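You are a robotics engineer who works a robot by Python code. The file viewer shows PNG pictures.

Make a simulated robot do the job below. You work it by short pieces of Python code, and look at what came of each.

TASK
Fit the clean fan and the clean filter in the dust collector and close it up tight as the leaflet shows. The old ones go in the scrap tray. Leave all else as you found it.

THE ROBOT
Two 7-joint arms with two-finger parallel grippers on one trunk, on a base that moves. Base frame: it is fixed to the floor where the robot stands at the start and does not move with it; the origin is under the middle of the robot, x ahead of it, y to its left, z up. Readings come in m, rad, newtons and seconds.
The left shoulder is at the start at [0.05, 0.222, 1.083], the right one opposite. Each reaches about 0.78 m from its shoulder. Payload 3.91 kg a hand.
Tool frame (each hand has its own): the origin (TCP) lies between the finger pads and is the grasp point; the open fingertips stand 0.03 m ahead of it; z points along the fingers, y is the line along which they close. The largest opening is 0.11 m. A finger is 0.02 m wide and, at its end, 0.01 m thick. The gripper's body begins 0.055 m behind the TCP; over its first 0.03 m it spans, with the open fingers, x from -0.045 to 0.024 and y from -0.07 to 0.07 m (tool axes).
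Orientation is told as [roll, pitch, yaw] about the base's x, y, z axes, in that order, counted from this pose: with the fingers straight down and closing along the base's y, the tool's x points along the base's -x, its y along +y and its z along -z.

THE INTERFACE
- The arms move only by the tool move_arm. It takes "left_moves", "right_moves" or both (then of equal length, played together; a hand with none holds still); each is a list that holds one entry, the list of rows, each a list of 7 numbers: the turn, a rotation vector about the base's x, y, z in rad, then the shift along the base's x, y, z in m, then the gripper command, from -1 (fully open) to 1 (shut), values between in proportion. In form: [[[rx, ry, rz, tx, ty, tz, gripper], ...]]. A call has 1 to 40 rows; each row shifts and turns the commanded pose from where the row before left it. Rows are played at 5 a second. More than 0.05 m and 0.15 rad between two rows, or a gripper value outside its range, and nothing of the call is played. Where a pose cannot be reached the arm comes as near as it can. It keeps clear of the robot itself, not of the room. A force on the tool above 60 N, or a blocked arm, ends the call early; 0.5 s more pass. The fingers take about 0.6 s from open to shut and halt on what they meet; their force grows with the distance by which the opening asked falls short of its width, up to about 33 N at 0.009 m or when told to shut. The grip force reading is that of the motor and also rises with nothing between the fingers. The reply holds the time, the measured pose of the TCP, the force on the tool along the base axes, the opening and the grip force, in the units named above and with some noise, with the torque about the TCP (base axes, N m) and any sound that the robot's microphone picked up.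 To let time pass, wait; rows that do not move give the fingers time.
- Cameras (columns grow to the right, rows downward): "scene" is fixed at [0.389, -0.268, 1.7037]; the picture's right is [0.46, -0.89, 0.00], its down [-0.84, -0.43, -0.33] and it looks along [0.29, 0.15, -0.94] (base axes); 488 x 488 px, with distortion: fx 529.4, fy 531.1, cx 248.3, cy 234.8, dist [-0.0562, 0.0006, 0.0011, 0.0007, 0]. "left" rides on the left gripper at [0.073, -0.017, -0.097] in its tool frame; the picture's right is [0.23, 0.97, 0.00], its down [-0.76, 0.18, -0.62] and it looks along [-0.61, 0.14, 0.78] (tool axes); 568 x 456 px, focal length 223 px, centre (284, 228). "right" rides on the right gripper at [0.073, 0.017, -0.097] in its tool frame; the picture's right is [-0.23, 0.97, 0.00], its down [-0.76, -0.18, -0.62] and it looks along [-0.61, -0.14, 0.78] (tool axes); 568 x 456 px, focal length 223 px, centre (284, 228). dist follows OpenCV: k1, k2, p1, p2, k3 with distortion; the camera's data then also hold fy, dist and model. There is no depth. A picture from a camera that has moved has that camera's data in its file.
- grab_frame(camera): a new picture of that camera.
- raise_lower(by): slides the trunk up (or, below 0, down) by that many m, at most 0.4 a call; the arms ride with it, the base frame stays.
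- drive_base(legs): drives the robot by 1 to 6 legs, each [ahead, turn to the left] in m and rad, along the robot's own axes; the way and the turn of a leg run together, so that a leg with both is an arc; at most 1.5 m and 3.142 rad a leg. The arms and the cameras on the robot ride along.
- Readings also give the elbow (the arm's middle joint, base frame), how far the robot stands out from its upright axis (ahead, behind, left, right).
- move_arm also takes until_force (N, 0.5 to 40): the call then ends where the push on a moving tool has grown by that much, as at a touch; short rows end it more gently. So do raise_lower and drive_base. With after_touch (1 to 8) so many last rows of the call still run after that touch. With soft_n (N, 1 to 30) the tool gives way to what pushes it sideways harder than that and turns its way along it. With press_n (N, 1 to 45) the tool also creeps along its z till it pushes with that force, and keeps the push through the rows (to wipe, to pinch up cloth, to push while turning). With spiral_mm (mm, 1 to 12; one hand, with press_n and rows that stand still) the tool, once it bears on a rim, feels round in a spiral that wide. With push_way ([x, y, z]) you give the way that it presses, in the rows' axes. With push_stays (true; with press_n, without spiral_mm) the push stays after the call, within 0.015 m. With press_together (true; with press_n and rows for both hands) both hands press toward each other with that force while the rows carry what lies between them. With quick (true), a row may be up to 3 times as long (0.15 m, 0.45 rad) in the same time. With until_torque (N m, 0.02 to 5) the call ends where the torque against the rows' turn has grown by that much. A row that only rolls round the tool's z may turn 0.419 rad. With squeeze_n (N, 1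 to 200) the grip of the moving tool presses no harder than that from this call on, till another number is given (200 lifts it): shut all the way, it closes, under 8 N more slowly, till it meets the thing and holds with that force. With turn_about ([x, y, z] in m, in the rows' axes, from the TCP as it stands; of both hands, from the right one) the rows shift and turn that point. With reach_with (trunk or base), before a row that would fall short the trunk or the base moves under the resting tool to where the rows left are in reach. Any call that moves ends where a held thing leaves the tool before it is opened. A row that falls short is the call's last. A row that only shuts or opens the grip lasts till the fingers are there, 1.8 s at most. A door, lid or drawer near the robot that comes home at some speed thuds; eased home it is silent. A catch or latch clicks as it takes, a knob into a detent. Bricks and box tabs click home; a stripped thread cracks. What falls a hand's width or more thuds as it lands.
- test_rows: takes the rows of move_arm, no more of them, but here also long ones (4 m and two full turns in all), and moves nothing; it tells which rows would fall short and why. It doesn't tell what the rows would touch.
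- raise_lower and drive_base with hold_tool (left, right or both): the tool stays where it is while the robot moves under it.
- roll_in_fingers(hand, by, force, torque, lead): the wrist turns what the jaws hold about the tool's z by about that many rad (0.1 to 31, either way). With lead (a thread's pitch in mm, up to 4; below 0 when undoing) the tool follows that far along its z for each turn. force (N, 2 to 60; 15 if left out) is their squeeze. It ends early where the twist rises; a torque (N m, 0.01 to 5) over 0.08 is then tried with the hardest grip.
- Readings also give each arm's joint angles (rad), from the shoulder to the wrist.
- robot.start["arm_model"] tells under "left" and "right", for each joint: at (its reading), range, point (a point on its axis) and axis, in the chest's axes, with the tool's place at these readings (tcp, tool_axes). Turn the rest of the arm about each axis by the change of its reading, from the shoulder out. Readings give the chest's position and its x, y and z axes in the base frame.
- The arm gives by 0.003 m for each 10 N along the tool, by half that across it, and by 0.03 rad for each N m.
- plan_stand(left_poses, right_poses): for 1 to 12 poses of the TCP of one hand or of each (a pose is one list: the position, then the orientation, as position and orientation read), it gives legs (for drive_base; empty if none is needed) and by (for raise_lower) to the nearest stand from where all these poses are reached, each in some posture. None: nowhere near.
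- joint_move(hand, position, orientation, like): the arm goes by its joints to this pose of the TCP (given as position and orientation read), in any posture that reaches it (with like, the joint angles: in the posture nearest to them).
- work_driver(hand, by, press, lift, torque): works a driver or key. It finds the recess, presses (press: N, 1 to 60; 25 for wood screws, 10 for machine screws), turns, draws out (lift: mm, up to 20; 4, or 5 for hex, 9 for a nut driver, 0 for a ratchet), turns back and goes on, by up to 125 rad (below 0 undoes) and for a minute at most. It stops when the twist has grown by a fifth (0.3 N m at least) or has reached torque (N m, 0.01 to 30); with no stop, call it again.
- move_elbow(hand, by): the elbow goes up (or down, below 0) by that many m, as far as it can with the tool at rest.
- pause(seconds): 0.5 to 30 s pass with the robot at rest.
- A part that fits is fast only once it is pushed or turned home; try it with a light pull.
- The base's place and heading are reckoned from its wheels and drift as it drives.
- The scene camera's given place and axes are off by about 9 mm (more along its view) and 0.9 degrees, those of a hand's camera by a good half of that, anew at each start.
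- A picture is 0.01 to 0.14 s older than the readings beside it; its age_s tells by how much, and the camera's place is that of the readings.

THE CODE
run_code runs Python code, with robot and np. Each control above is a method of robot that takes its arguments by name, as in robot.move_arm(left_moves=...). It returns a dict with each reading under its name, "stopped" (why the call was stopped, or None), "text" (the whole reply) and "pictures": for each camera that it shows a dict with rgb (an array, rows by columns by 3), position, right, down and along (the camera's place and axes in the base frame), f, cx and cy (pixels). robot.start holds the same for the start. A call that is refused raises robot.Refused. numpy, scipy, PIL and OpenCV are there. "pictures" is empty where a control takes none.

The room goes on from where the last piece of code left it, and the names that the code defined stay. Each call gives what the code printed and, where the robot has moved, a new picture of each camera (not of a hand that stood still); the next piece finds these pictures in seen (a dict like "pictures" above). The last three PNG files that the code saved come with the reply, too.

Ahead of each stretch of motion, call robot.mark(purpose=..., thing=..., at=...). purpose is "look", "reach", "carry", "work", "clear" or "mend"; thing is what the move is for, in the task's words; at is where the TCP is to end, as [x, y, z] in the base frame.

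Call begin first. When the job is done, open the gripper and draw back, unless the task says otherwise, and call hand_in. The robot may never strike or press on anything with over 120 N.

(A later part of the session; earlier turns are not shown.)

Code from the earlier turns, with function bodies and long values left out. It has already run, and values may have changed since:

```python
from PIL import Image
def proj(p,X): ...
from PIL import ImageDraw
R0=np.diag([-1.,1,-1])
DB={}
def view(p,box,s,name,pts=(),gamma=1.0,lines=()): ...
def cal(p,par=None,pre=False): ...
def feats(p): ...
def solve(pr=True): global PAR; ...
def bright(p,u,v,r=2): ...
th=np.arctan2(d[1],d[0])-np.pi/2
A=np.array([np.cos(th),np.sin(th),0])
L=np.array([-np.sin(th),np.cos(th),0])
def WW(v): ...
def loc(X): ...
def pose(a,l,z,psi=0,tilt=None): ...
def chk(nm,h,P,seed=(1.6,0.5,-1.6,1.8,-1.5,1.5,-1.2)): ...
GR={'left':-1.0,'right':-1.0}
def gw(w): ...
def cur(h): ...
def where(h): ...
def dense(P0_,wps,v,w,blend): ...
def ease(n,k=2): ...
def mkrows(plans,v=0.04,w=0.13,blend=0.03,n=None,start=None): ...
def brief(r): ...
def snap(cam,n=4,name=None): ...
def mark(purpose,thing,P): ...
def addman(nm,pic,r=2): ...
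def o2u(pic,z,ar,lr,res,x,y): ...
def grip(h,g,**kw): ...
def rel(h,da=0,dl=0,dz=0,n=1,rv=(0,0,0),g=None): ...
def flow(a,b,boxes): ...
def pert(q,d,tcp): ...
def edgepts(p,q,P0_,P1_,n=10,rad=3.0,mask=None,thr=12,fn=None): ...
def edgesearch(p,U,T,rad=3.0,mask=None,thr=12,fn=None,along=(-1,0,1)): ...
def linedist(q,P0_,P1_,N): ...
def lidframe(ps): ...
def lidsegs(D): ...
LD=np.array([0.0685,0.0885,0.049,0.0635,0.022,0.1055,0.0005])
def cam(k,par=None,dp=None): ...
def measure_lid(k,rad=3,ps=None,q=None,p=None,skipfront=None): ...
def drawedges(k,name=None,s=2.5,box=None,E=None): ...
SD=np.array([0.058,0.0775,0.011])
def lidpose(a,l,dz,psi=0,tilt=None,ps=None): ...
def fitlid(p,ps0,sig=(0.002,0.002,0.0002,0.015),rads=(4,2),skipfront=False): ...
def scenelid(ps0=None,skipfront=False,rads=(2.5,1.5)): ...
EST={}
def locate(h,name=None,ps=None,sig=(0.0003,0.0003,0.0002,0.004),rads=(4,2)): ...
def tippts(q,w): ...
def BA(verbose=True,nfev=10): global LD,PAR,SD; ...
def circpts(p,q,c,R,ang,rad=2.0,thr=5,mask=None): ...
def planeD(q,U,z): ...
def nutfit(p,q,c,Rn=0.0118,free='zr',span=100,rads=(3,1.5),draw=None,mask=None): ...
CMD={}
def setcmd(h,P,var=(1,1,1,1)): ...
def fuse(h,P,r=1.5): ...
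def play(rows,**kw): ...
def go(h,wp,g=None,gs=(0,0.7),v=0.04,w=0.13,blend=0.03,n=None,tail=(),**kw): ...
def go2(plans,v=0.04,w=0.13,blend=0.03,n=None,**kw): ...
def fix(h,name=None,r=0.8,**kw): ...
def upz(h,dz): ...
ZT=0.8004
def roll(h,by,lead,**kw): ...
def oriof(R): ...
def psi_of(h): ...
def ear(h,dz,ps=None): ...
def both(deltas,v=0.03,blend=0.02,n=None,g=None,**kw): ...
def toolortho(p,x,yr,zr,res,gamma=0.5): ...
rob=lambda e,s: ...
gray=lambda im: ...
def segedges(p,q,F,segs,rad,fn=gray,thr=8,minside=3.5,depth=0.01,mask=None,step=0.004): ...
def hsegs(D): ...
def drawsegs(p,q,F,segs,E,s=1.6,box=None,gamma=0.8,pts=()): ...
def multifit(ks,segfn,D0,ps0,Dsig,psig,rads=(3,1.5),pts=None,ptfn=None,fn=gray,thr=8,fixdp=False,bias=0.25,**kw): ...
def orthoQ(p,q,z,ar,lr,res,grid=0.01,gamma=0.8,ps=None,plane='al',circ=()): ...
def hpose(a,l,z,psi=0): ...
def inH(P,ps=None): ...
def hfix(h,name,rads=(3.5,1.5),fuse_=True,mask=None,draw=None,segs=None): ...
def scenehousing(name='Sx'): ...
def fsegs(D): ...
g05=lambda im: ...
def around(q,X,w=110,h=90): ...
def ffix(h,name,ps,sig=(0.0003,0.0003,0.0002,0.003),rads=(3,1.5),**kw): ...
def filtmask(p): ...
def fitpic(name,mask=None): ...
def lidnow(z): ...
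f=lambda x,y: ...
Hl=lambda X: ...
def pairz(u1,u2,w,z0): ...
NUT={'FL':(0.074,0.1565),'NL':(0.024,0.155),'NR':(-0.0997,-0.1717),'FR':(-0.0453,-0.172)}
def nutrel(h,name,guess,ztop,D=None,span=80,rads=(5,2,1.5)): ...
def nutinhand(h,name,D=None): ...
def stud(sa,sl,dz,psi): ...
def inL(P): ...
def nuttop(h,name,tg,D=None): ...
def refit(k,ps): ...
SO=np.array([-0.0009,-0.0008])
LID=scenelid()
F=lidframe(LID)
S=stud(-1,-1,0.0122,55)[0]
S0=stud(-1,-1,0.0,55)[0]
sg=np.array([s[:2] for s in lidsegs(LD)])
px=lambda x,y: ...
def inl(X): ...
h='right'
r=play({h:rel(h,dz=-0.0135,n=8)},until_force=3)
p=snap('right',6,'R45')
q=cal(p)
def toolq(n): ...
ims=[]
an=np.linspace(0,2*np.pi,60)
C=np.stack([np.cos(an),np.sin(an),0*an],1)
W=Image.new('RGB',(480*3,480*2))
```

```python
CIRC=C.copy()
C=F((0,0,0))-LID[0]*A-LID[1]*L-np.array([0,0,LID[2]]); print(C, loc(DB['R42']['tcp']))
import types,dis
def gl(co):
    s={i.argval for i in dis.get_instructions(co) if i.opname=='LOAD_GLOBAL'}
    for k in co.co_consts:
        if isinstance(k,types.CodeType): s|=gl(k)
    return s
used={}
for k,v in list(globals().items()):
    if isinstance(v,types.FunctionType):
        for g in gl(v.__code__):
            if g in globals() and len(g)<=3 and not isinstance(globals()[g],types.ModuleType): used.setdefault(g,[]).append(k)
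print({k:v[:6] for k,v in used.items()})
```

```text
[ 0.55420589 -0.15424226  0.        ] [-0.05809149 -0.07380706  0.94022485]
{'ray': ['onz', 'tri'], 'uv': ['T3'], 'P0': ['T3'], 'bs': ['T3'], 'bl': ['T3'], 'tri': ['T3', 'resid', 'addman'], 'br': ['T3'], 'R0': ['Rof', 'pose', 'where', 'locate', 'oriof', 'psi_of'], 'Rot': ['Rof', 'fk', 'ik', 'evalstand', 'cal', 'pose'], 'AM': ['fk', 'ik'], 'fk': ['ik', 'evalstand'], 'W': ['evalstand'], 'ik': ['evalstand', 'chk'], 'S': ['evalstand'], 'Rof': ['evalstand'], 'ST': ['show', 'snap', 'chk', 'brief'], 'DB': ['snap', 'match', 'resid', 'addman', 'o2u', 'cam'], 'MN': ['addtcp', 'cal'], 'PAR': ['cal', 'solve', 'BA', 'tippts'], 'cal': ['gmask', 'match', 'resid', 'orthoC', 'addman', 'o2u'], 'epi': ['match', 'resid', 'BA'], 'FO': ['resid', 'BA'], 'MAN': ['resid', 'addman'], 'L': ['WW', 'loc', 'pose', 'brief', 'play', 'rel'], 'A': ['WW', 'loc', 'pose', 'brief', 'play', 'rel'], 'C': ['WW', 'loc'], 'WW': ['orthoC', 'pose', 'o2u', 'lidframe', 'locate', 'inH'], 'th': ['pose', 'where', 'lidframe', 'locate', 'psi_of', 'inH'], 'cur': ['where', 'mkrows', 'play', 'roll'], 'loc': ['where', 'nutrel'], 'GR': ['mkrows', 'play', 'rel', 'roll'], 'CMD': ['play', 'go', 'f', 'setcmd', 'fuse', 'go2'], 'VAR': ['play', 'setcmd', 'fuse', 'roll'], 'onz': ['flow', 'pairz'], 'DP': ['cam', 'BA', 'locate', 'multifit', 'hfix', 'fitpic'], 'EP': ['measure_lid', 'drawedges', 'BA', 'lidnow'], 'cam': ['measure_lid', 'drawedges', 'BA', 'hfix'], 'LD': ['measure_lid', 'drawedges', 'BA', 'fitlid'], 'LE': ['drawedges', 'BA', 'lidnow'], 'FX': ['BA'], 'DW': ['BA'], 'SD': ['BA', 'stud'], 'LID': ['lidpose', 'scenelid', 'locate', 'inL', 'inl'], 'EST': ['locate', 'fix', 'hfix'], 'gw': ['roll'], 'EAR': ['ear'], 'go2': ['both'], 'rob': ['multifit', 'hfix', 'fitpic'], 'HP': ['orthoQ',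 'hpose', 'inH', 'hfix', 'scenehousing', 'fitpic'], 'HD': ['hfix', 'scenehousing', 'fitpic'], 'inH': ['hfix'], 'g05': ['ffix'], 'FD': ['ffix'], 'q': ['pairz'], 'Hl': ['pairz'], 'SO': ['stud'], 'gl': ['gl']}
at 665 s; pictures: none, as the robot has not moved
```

```python
h='right'
mark('work','nut',stud(-1,-1,0.036,55))
r=play({h:rel(h,n=3)},press_n=5,spiral_mm=2)
print([l for l in r['text'].split('\n') if not l.startswith('left')])
p=snap('right',6,'R47'); q=cal(p)
print(inl(p['tcp']),inl(CMD[h][0]))
view(q,(240,115,330,235),9,'a.png',pts=[S,S0,F((-LD[0],-LD[1],0))],gamma=0.7,lines=list(F(sg)))
```

```text
right reading-cmd mm [ 1.2  2.2 -9.5]
t 670.8 stopped stopped in row 3 (right hand): it sank and bears again, or is held from two sides; the commanded pose is now the measured one | left_mean force: [0.13, -0.02, -0.01] | right_mean force: [-0.58, -0.08, 3.72] | right joints allow a turn about the tool's z of: [5.411, -0.524] | the right tool went since the first touch: [0.0023, 0.0006, -0.0106] | stopped in row 3 (right hand): it sank and bears again, or is held from two sides; the commanded pose is now the measured one
  right [-0.0565 -0.0738  0.9177  0.15    0.14   54.48  ] F(a,l,z) [ 0.2  0.6 -0.5] T [-0.05, 0.04, -0.05] w 0.0219 gf 13.1
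['time: 670.8', 'right_position: [0.4724, -0.1991, 0.9175]', 'right_orientation: [0.001, 0.004, 0.53]', 'right_contact_force: [0.4, 0.5, -0.5]', 'right_mean force: [-0.58, -0.08, 3.72]', 'right_ft_torque: [-0.05, 0.04, -0.05]', 'right_width: 0.0219', 'right_gripper_force: 13.1', 'right_joint angles: [1.518, 0.367, -1.443, 2.039, -1.562, 1.689, -2.436]', 'right_elbow: [0.358, -0.4639, 1.0722]', "right joints allow a turn about the tool's z of: [5.411, -0.524]", 'the right tool went since the first touch: [0.0023, 0.0006, -0.0106]', 'trunk travel left (down, up): [-0.327, 0.155]', 'robot x, y, heading: [0.1874, -0.0399, -0.432]', 'stands out: [0.46, 0.293, 0.511, 0.366]', 'chest position: [0.1863, -0.0394, 1.0848]', 'chest axes: [[0.9072, -0.4208, 0.0], [0.4208, 0.9072, 0.0], [0.0, 0.0, 1.0]]', 'stopped in row 3 (right hand): it sank and bears again, or is held from two sides; the commanded pose is now the measured one']
[-56.54241074 -74.55677079  34.47646321] [-56.56662014 -74.60042533  34.56989067]
at 671 s; pictures: scene, right, a.png
```

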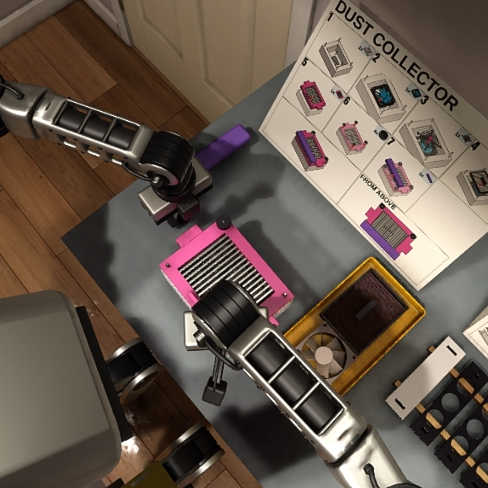

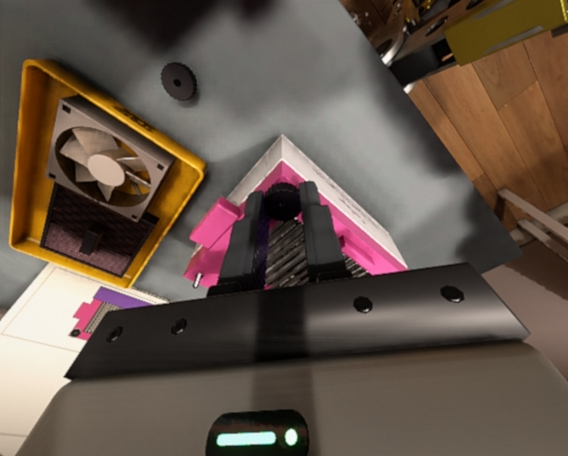

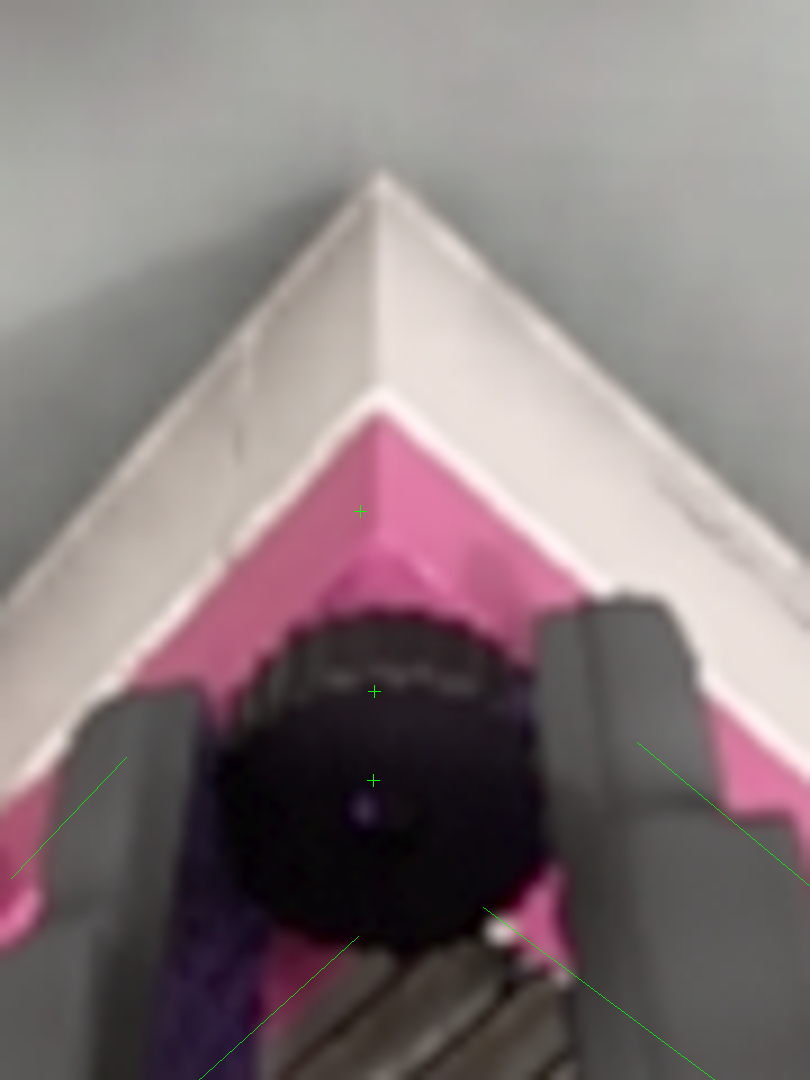

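```python
mark('work','nut',stud(-1,-1,0.032,55))
r=roll(h,31,0.8,force=15,torque=0.2)
p=snap('right',6,'R48'); q=cal(p)
print(inl(p['tcp']))
view(q,(230,115,340,235),8,'a.png',pts=[S,S0,F((-LD[0],-LD[1],0))],gamma=0.6)
```

```text
t 732.9 stopped the twist at the wrist rose to the torque asked for | left_mean force: [-0.18, 0.03, -0.37] | right_mean force: [-0.32, 0.02, -0.02] | fingers rolled: 19.251 | strokes: 8 | stopped: the twist at the wrist rose to the torque asked for
  right [  -0.0576   -0.0773    0.9155   -0.55      0.07   -109.96  ] F(a,l,z) [ 0.7  1.3 -1.3] T [0.0, 0.0, -0.02] w 0.0349 gf 0.0
[-57.55655223 -78.09310632  32.26650429]
at 733 s; pictures: scene, right, a.png
```

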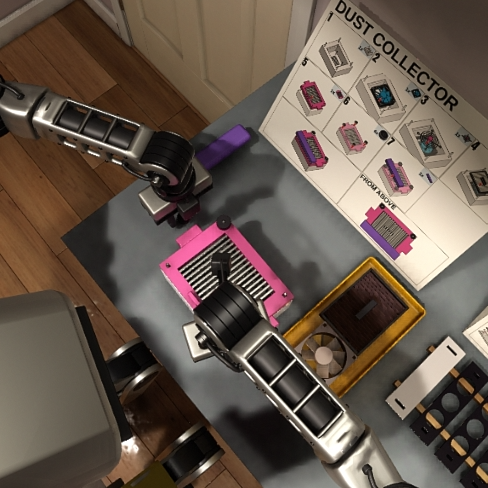

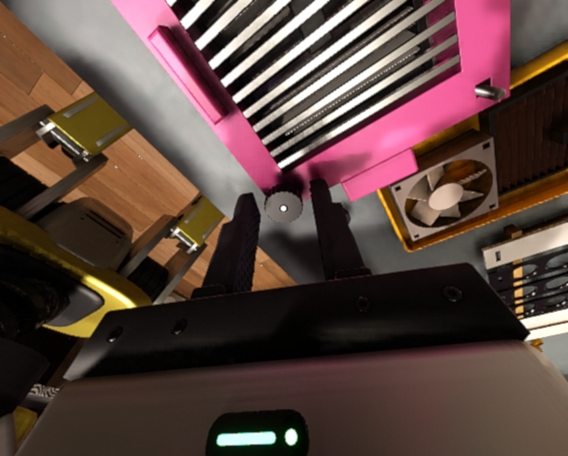

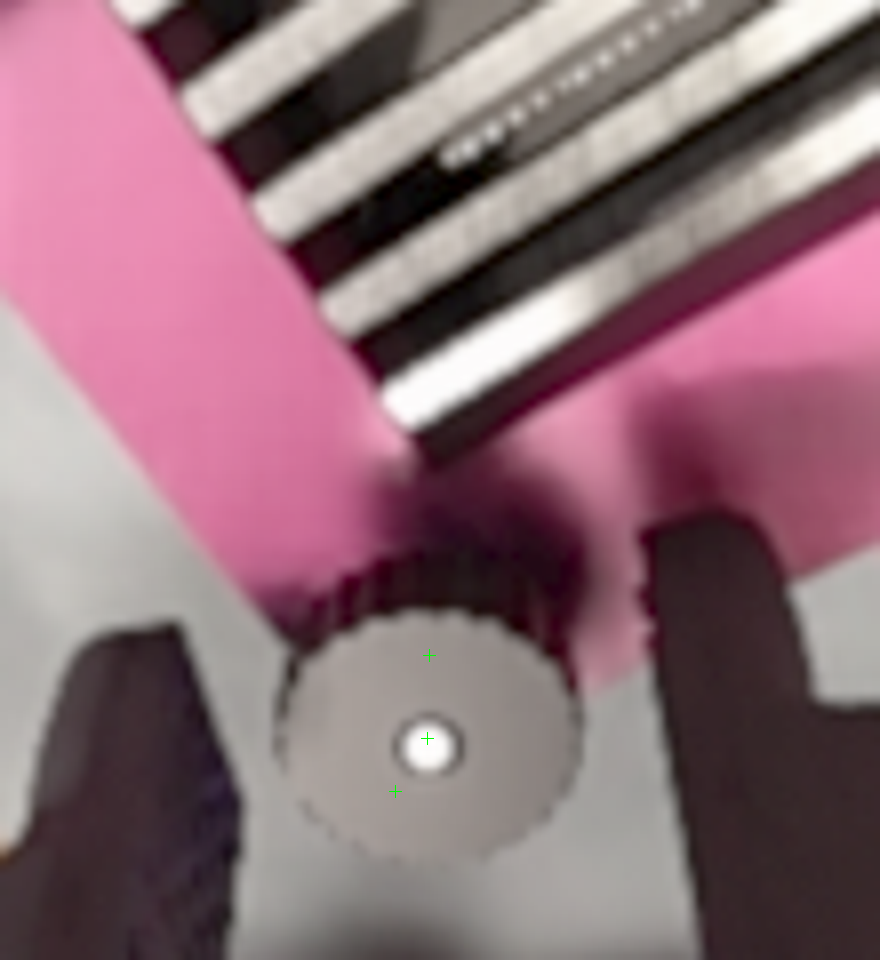

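```python
ims=[]
for n in ['R48','R7','R11','L54','L55']:
    qq=toolq(n); c=np.array([0,0,-0.0203]); u=proj(qq,c).round().astype(int)
    im=view(qq,(u[0]-24,u[1]-28,u[0]+24,u[1]+20),10,None,gamma=0.7); ImageDraw.Draw(im).text((3,3),n,fill=(0,255,0)); ims.append(im)
W_=Image.new('RGB',(480*3,480*2))
for i,im in enumerate(ims): W_.paste(im,(480*(i%3),480*(i//3)))
W_.save('a.png')
p=fix('right','R48')
D=[]
c,Rn,n,sd=nutfit(p,p['q'],F((-SD[0]+SO[0],-SD[1]-0.0013,0.0122)),Rn=0.01187,free='xz',span=175,rads=(3,2,1.5),draw=D); print(inl(c),n,sd); D[0].save('b.png')
```

```text
right in lid frame mm [-57.8 -77.7  32. ] [  -0.53    0.09 -109.93] fit (8, 81, 0.13) [ 0.   0.3 -0.2 -0.  -0.4 -0.2  0.  -0.   0.   1.3]
   vision-cmd mm [-0.6 -1.  -0.3]
[-57.75161045 -76.77631062  13.70194182] 42 0.00031078296565762787
at 733 s; pictures: a.png, b.png
```

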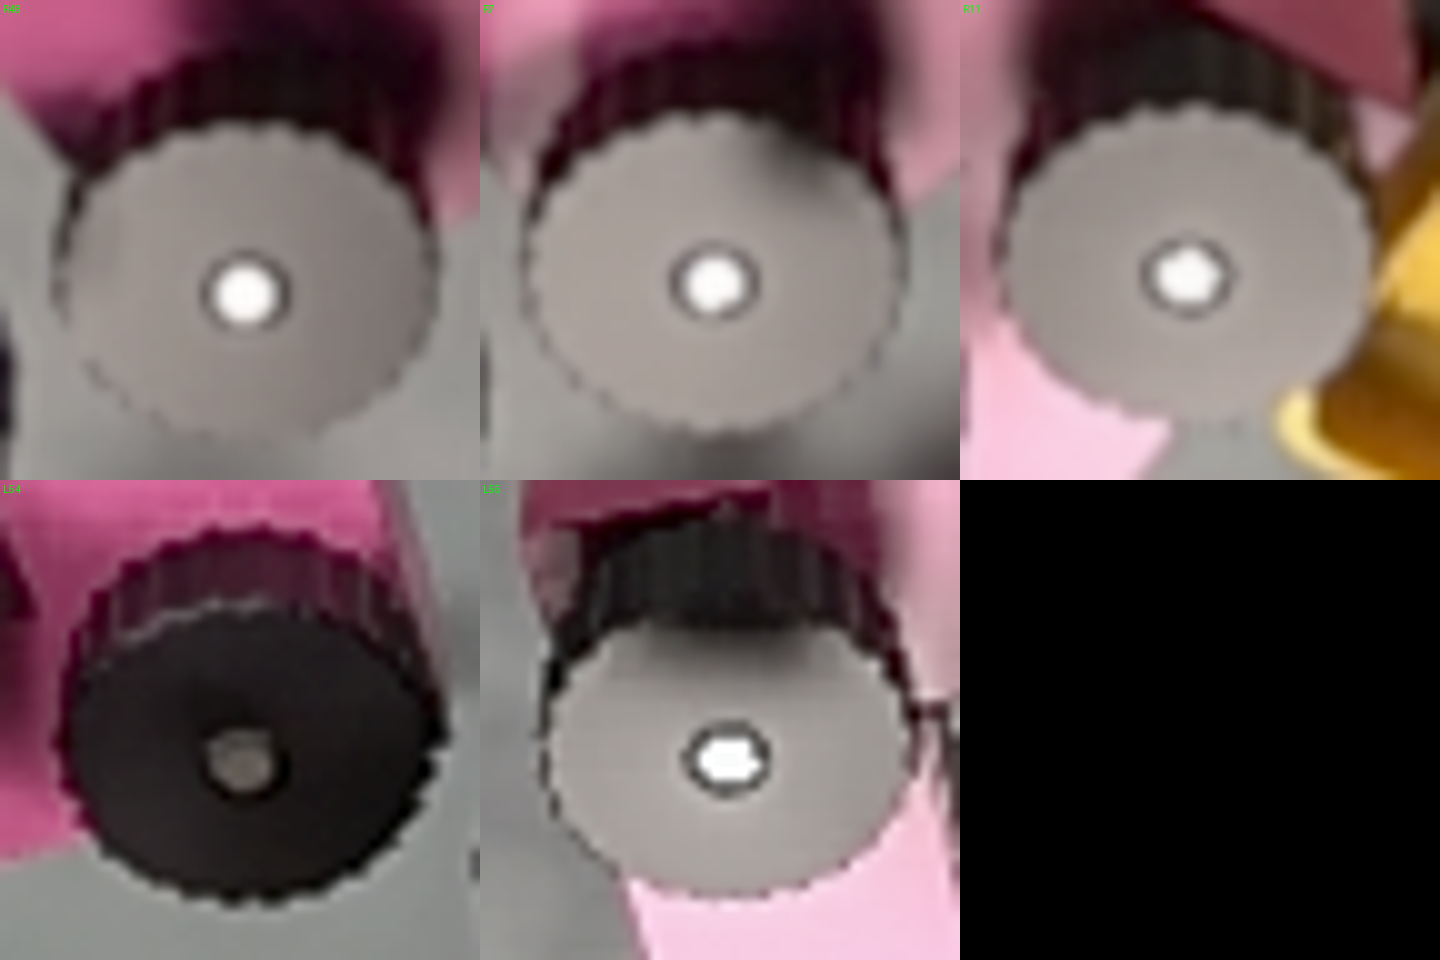

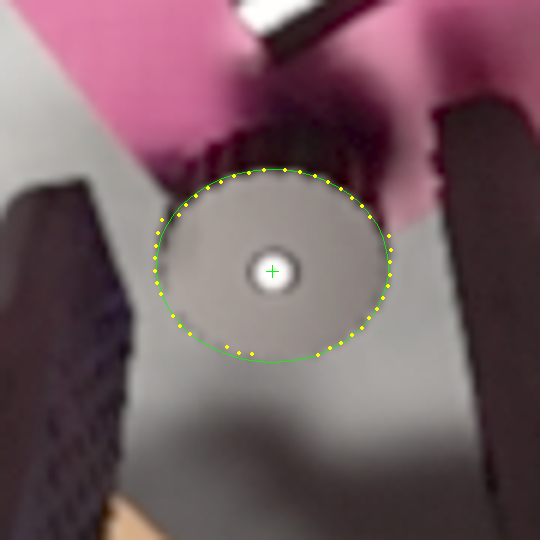

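```python
D=[]
d,cn=nutrel('left','L57',(0.0238,0.1557),ZT+0.0122,D); print(loc(CMD['left'][0]),loc(DB['L57']['tcp']))
pp=DB['R42']; c,Rn,n,sd=nutfit(pp,cal(pp),WW([*NUT['FR'],ZT+0.0122]),Rn=0.01187,free='x',span=100,rads=(5,2,1.5),draw=D); print(loc(c),n,sd)
pp=snap('scene',4); c,Rn,n,sd=nutfit(pp,cal(pp),WW([*NUT['FR'],ZT+0.0122]),Rn=0.01187,free='x',span=170,rads=(3,1.5),draw=D) if False else (c,0,0,0)
W_=Image.new('RGB',(540*len(D),540))
for i,im in enumerate(D): W_.paste(im,(540*i,0))
W_.save('a.png')
wpR=[stud(-1,-1,0.058,-108),pose(-0.0453,-0.172,0.935,10),pose(-0.0453,-0.172,ZT+0.05,20)]
rows=mkrows({'right':{'wp':wpR}},0.04,0.14,0.02,start=CMD)
print(len(rows['right'])); print(robot.test_rows(right_moves=[rows['right']])['text'])
```

```text
left nut at [ 23.9 155.7 812.6] minus tcp (a,l,z) [  1.   -1.  -35.2] 50 0.12
[0.0237785  0.15535273 0.84805575] [0.02289244 0.15665277 0.84780763]
[-0.04643034 -0.17043522  0.8126    ] 49 0.00015458900959601006
20
every row is in reach
at 733 s; pictures: scene, a.png
```

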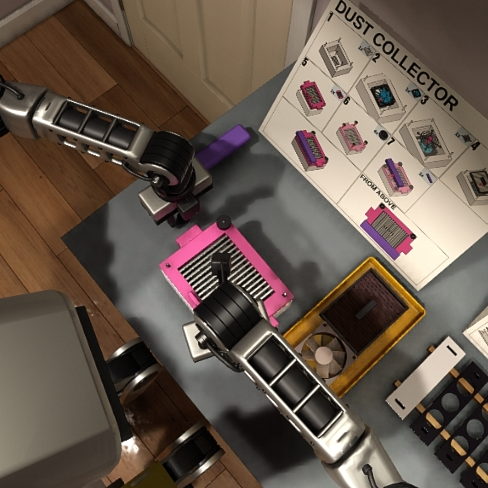

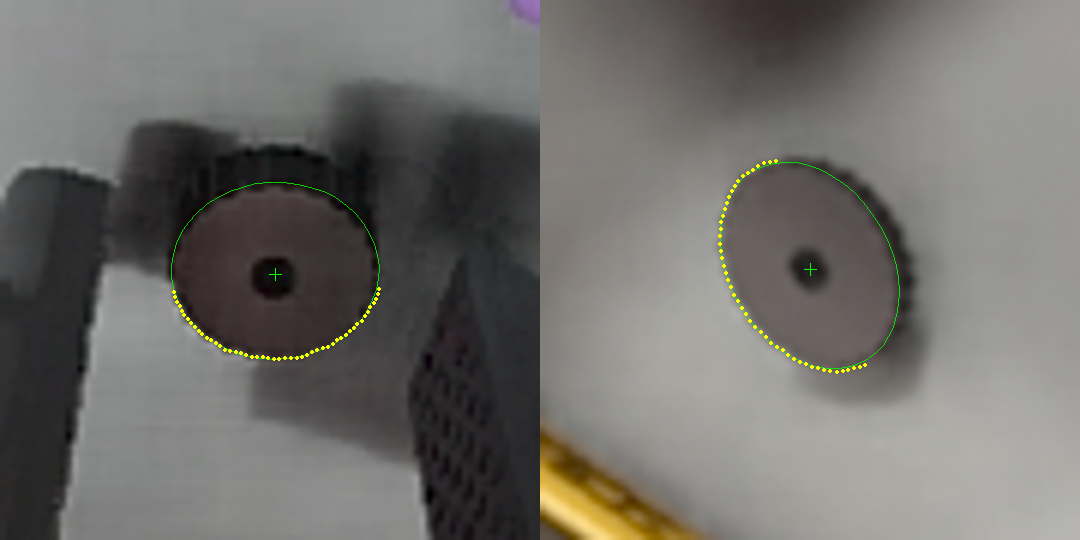

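```python
GR['right']=gw(0.036)
PL=(CMD['left'][0]+0.001*A-0.0012*L+np.array([0,0,ZT+0.0326-0.8479]),CMD['left'][1])
wpR=[stud(-1,-1,0.060,-108),pose(-0.0455,-0.1715,0.935,10),pose(-0.0455,-0.1715,ZT+0.048,20)]
mark('reach','nuts',wpR[-1])
go2({'right':{'wp':wpR},'left':{'wp':[PL]}},v=0.04,w=0.14,blend=0.02)
D=[]
d,cn=nutrel('left','L58',(0.0238,0.1557),ZT+0.0122,D)
d2,cn2=nutrel('right','R49',(-0.0455,-0.1715),ZT+0.0122,D)
W_=Image.new('RGB',(540*len(D),540))
for i,im in enumerate(D): W_.paste(im,(540*i,0))
W_.save('a.png')
```

```text
right reading-cmd mm [ 1.9 -2.1 -0.1]
   left reading-cmd mm [-0.5  1.7 -2. ]
t 737.4 stopped None | left joints allow a turn about the tool's z of: [5.585, -0.349] | right joints allow a turn about the tool's z of: [5.061, -0.873]
  right [-0.0436 -0.1736  0.8483 -0.13    0.34   20.38  ] F(a,l,z) [ 0.2  0.4 -0.4] T [-0.04, 0.02, -0.01] w 0.0357 gf 0.0
  left [  0.0243   0.1558   0.8311  -0.17     0.09   -91.96  ] F(a,l,z) [-0.2  0.2  0.3] T [-0.01, 0.01, -0.01] w 0.0369 gf 0.0
left nut at [ 24.3 157.9 812.6] minus tcp (a,l,z) [ -0.    2.1 -18.5] 44 0.2
right nut at [ -46.4 -172.5  812.6] minus tcp (a,l,z) [ -2.8   1.1 -35.7] 50 0.1
at 737 s; pictures: scene, right, left, a.png
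```

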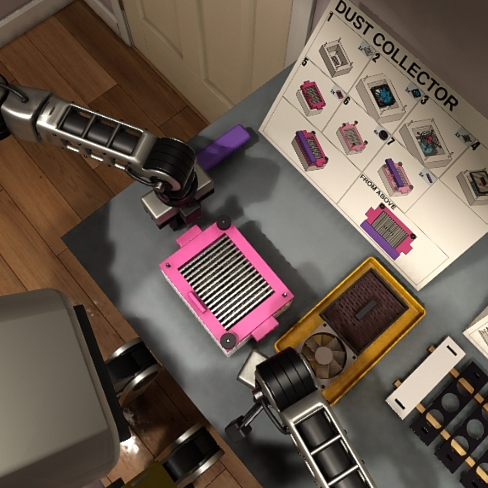

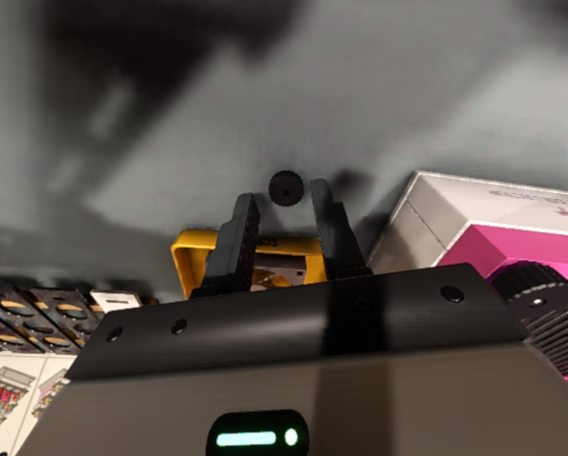

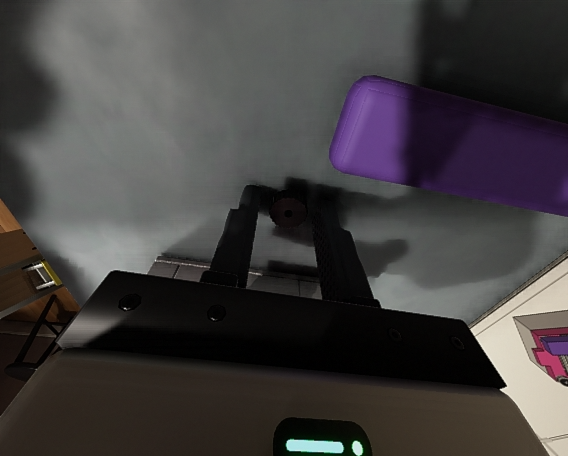

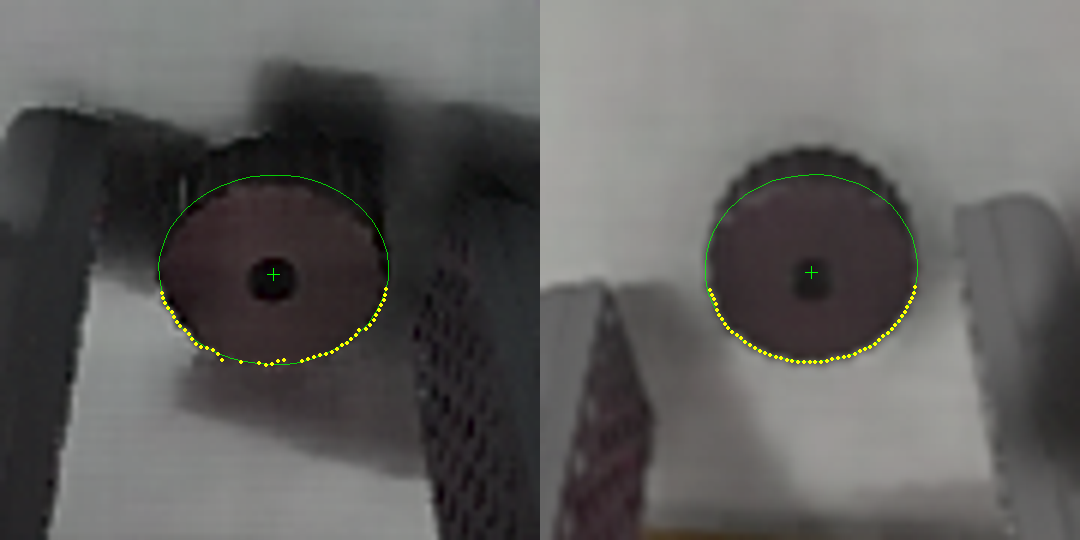

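```python
PR=(CMD['right'][0]-0.0022*A+0.0013*L+np.array([0,0,ZT+0.0326-0.8484]),CMD['right'][1])
mark('reach','nuts',PR)
rows=mkrows({'right':{'wp':[PR]}},0.006,0.1,0.02,n=5,start=CMD)
rows['left']=rel('left',n=5,g=1.0)
play(rows,squeeze_n=15)
print(GR)
D=[]
nL=nutinhand('left','L59',D)
d2,cn2=nutrel('right','R50',(-0.0460,-0.1720),ZT+0.0122,D)
W_=Image.new('RGB',(540*len(D),540))
for i,im in enumerate(D): W_.paste(im,(540*i,0))
W_.save('a.png')
```

```text
right reading-cmd mm [ 2.5 -0.3 -0.3]
t 738.8 stopped None | left joints allow a turn about the tool's z of: [5.585, -0.349] | right joints allow a turn about the tool's z of: [5.236, -0.873]
  right [-0.0449 -0.1709  0.8326 -0.04    0.38   20.2   ] F(a,l,z) [-0.7  0.   0. ] T [0.0, 0.02, 0.03] w 0.0357 gf 0.2
  left [  0.0243   0.1558   0.831   -0.18     0.09   -91.96  ] F(a,l,z) [-0.2  0.  -0.2] T [0.03, 0.04, 0.01] w 0.0234 gf 15.5
{'left': 1.0, 'right': 0.34545454545454546}
left nut top in tool x,y mm 0.6 0.0 26 0.24
right nut at [ -45.2 -172.3  812.6] minus tcp (a,l,z) [ -0.4  -1.5 -20. ] 45 0.14
at 739 s; pictures: scene, right, left, a.png
```

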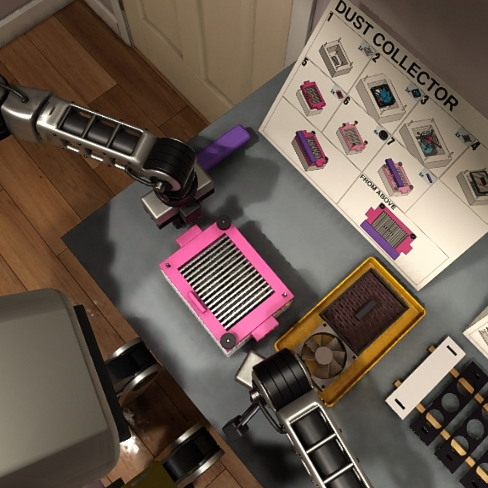

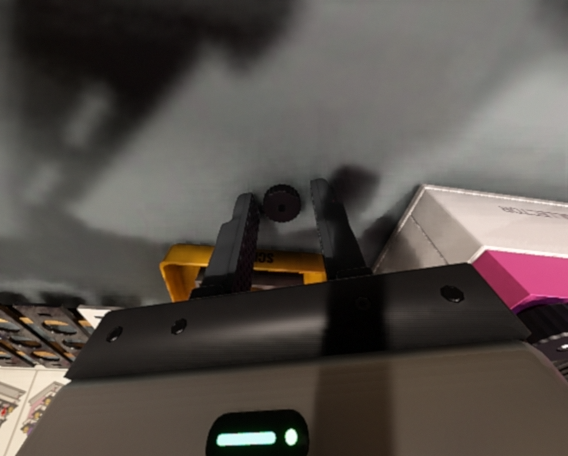

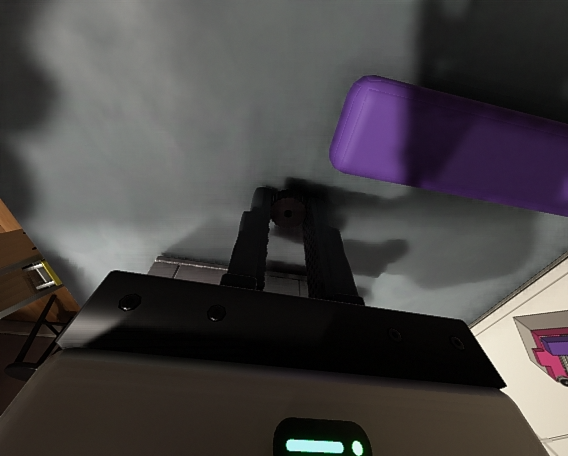

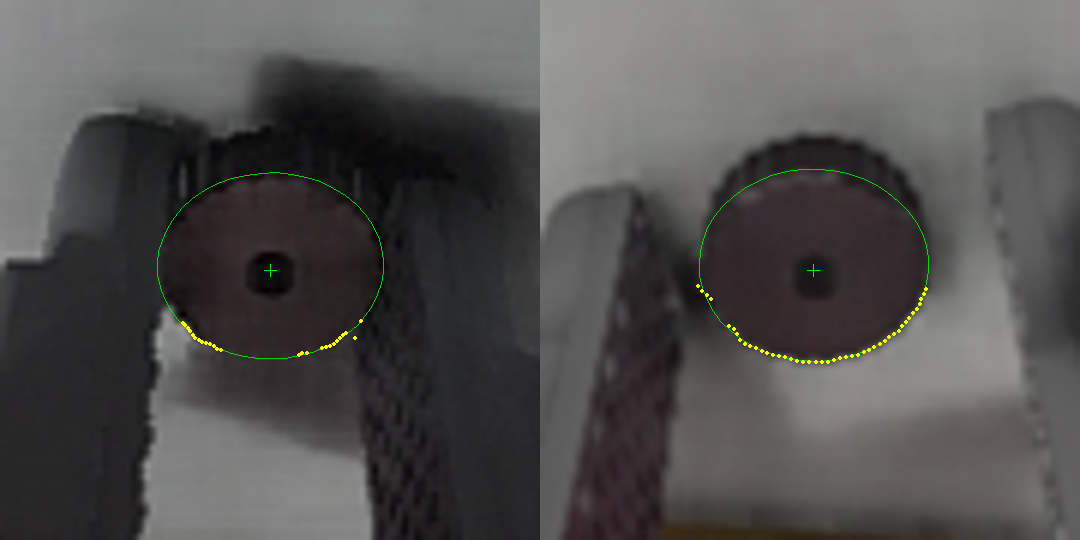

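```python
h='left'
wp=[pose(0.024,0.1545,0.937,262),stud(-1,1,0.066,238),stud(-1,1,0.057,238)]
rows=mkrows({h:{'wp':wp}},0.035,0.13,0.03,start=CMD)
print(len(rows[h]),robot.test_rows(left_moves=[rows[h]])['text'])
mark('carry','nut',stud(-1,1,0.036,238))
play(rows)
LID=scenelid(); F=lidframe(LID)
p=fix(h,'L60'); q=p['q']
D=[]; nL=nutinhand('left','L60b',D); D[0].save('b.png')
S=stud(-1,1,0.0122,0)[0]; S0=stud(-1,1,0,0)[0]
view(q,(240,130,340,250),9,'a.png',pts=[S,S0,F((-LD[0],LD[1],0)),F((-SD[0],SD[1],0))],gamma=0.7,lines=list(F(sg)))
```

```text
9 every row is in reach
   left reading-cmd mm [-2.2  1.   2.1]
t 741.0 stopped None | left joints allow a turn about the tool's z of: [5.411, -0.524]
  left [  -0.0597    0.0778    0.9423   -0.11     -0.2    -121.94  ] F(a,l,z) [ 0.7 -0.  -0.6] T [-0.02, -0.02, -0.03] w 0.0233 gf 16.2
scene lid [  0.1   0.4 883.2  -1.5] (6, 84, 0.04)
left in lid frame mm [-59.9  75.6  58.5] [  -0.18   -0.2  -121.83] fit (9, 104, 0.11) [-0.6 -1.4 -0.6  1.   0.7 -0.3 -0.   0.2  0.  -0.6]
   vision-cmd mm [-1.8 -0.9  0.9]
left nut top in tool x,y mm 0.6 -0.0 48 0.12
at 741 s; pictures: scene, left, b.png, a.png
```

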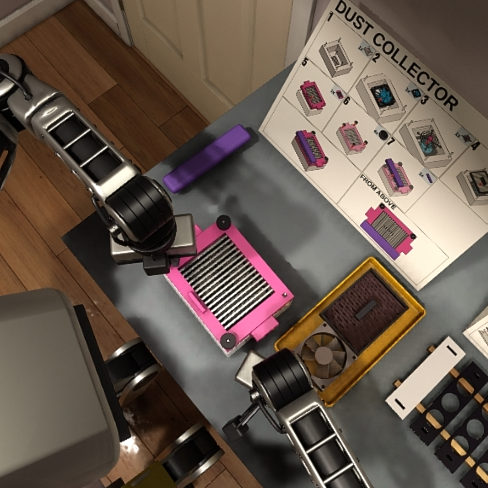

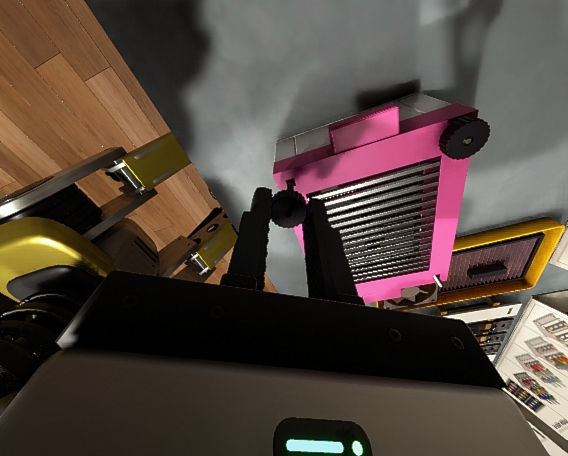

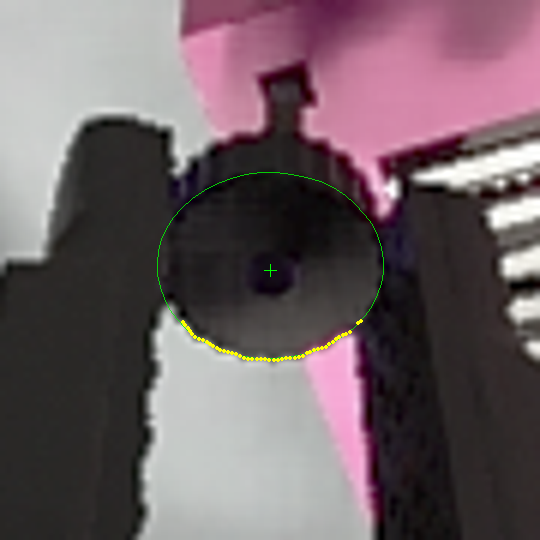

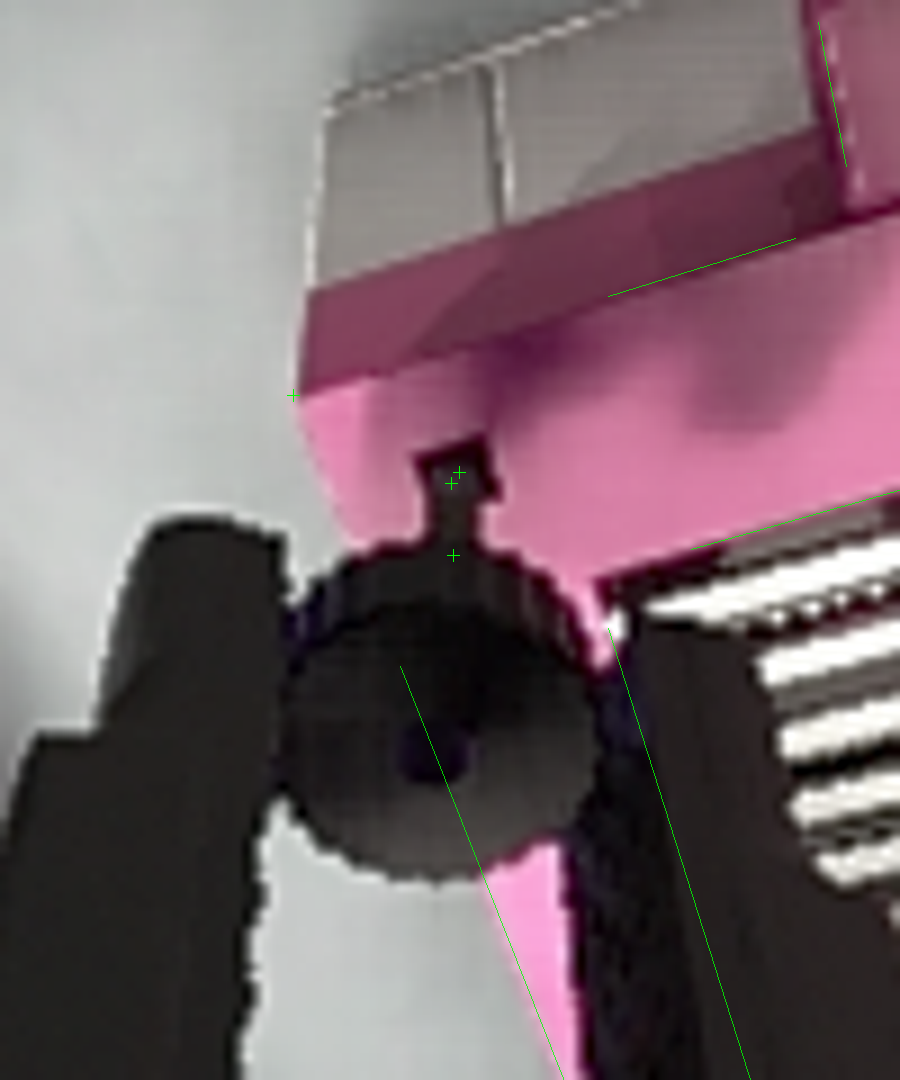

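```python
def onstud(sa,sl,dz,psi,nx):
    P=stud(sa,sl,dz,psi); return (P[0]-P[1]@np.array([nx,0,0]),P[1])
CMD[h]=(EST[h][0].copy(),CMD[h][1])
P=onstud(-1,1,0.0468,238,0.0003)
go(h,[P],v=0.004,until_force=2.5)
p=fix(h,'L61'); q=p['q']; print('target',inl(P[0]).round(1))
view(q,(240,130,340,250),9,'a.png',pts=[S,S0,F((-LD[0],LD[1],0))],gamma=0.7,lines=list(F(sg)))
```

```text
left reading-cmd mm [ 1.1  0.3 -0.4]
t 742.4 stopped None | left joints allow a turn about the tool's z of: [5.411, -0.349]
  left [  -0.0567    0.0766    0.9296   -0.04      0.18   -122.18  ] F(a,l,z) [-0.6 -0.1 -0.6] T [-0.01, -0.01, -0.03] w 0.0233 gf 16.4
left in lid frame mm [-57.2  75.2  45. ] [  -0.1     0.15 -122.12] fit (9, 101, 0.09) [-0.6 -0.6 -1.3  0.5  1.  -0.4  0.   0.1  0.1  0.1]
   vision-cmd mm [ 0.6 -0.6 -1.7]
target [-58.   75.8  46.8]
at 742 s; pictures: scene, left, a.png
```

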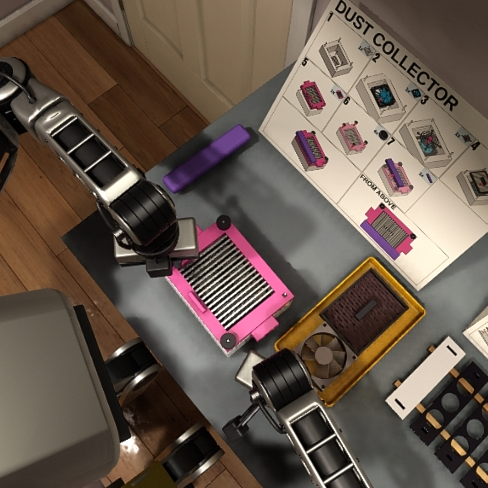

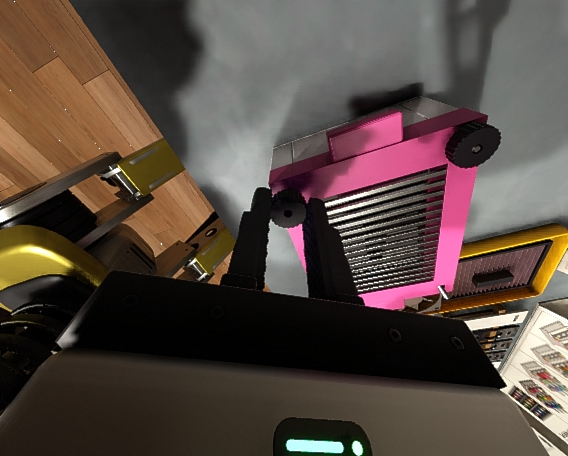

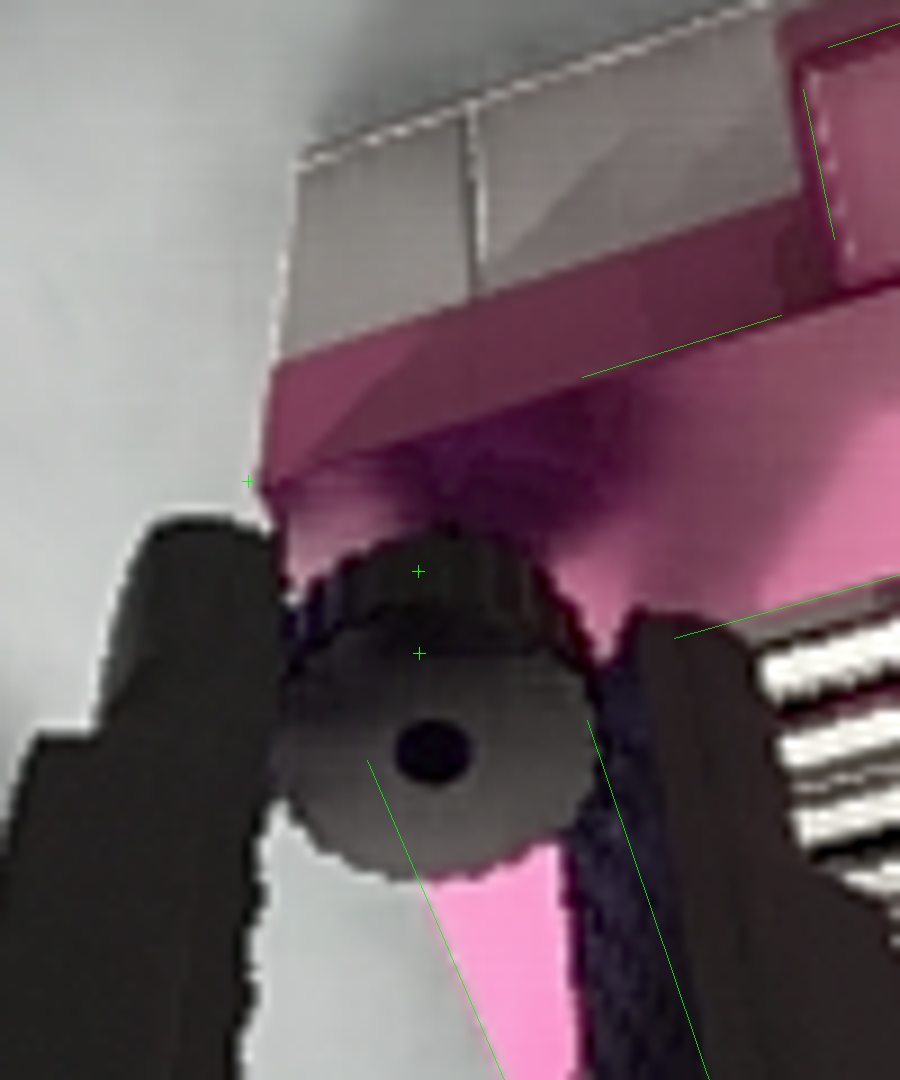

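```python
r=play({h:rel(h,da=-0.0007,dl=0.0005,n=1)+rel(h,dz=-0.012,n=8)},until_force=3)
p=fix(h,'L62'); q=p['q']
view(q,(240,130,340,250),9,'a.png',pts=[S,S0,F((-LD[0],LD[1],0))],gamma=0.7,lines=list(F(sg)))
```

```text
left reading-cmd mm [-0.6  2.4 10.7]
t 743.6 stopped stopped in row 4 (left hand): the force on the tool changed by as much as was asked; the commanded pose now lies on the row's line, as far along as the tool got | left joints allow a turn about the tool's z of: [5.411, -0.349] | stopped in row 4 (left hand): the force on the tool changed by as much as was asked; the commanded pose now lies on the row's line, as far along as the tool got
  left [  -0.0588    0.0791    0.9281   -0.24      0.23   -122.17  ] F(a,l,z) [-0.7  0.3  0.5] T [-0.04, 0.02, -0.02] w 0.0233 gf 15.9
left in lid frame mm [-57.3  76.9  44.8] [  -0.12    0.14 -122.13] fit (10, 105, 0.2) [ 0.7 -2.  -0.1 -2.6  0.1 -0.1 -0.2  0.2  0.   0.7]
   vision-cmd mm [1.2 0.2 0.1]
at 744 s; pictures: scene, a.png
```

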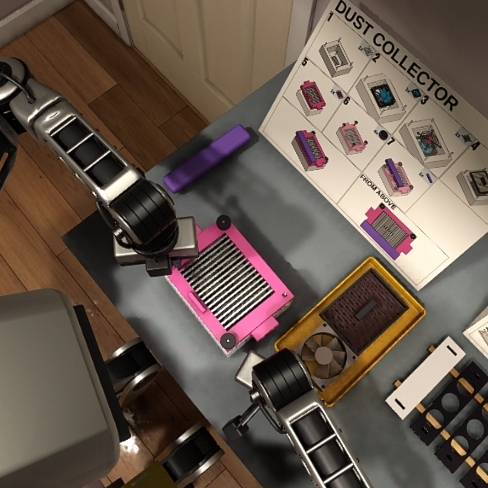

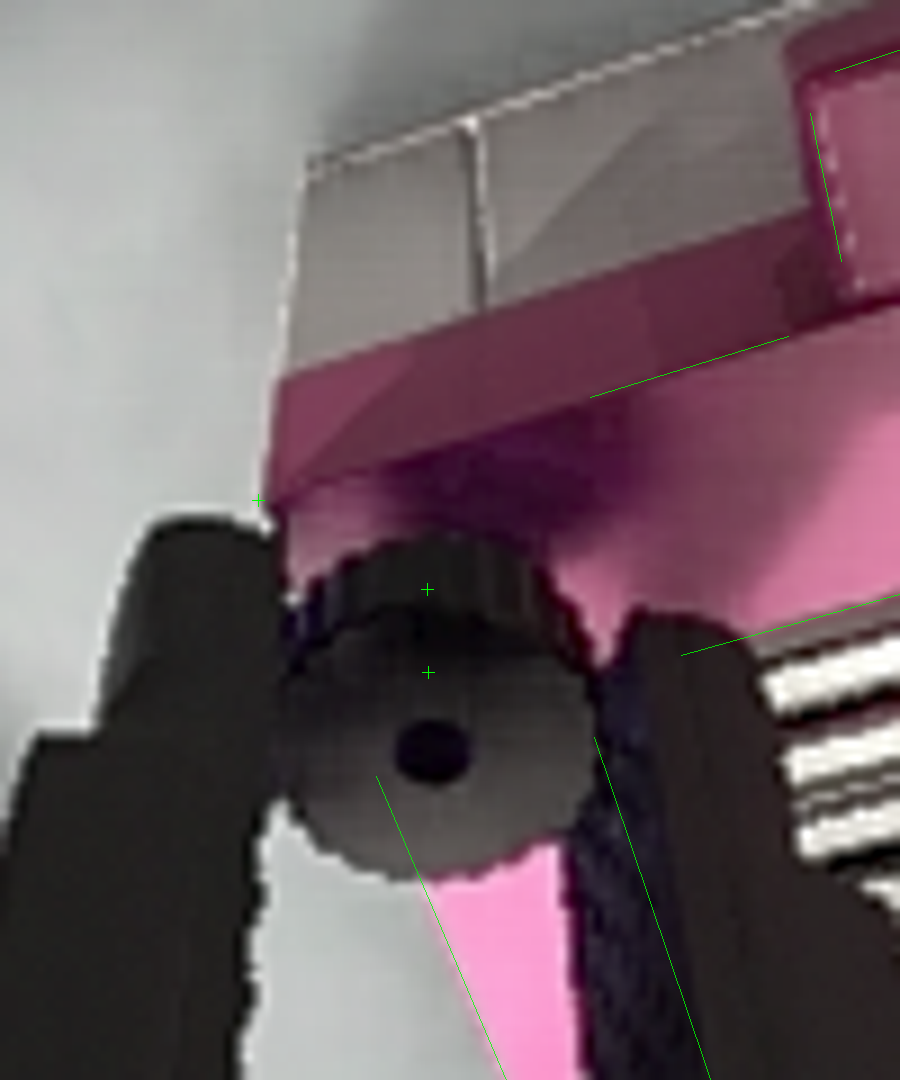

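```python
mark('work','nut',stud(-1,1,0.035,238))
r=play({h:rel(h,n=3)},press_n=5,spiral_mm=2)
p=fix(h,'L63'); q=p['q']
view(q,(240,130,340,250),9,'a.png',pts=[S,S0,F((-LD[0],LD[1],0))],gamma=0.7,lines=list(F(sg)))
```

```text
left reading-cmd mm [ -0.5  -1.2 -10.6]
t 748.7 stopped stopped in row 3 (left hand): it sank and bears again, or is held from two sides; the commanded pose is now the measured one | left_mean force: [-0.03, 0.26, 3.53] | right_mean force: [0.1, 0.09, -0.05] | left joints allow a turn about the tool's z of: [5.411, -0.524] | the left tool went since the first touch: [-0.0015, -0.0016, -0.0107] | stopped in row 3 (left hand): it sank and bears again, or is held from two sides; the commanded pose is now the measured one
  left [  -0.0584    0.0761    0.9174   -0.16      0.14   -122.2   ] F(a,l,z) [-0.3  0.4  0.2] T [0.08, 0.06, 0.01] w 0.0233 gf 15.6
left in lid frame mm [-58.1  74.6  34. ] [  -0.16    0.13 -122.14] fit (9, 101, 0.11) [ 0.  -1.  -0.2 -0.2  0.2 -0.2 -0.1  0.1  0.   0.2]
   vision-cmd mm [ 0.5 -1.1 -0.3]
at 749 s; pictures: scene, left, a.png
```

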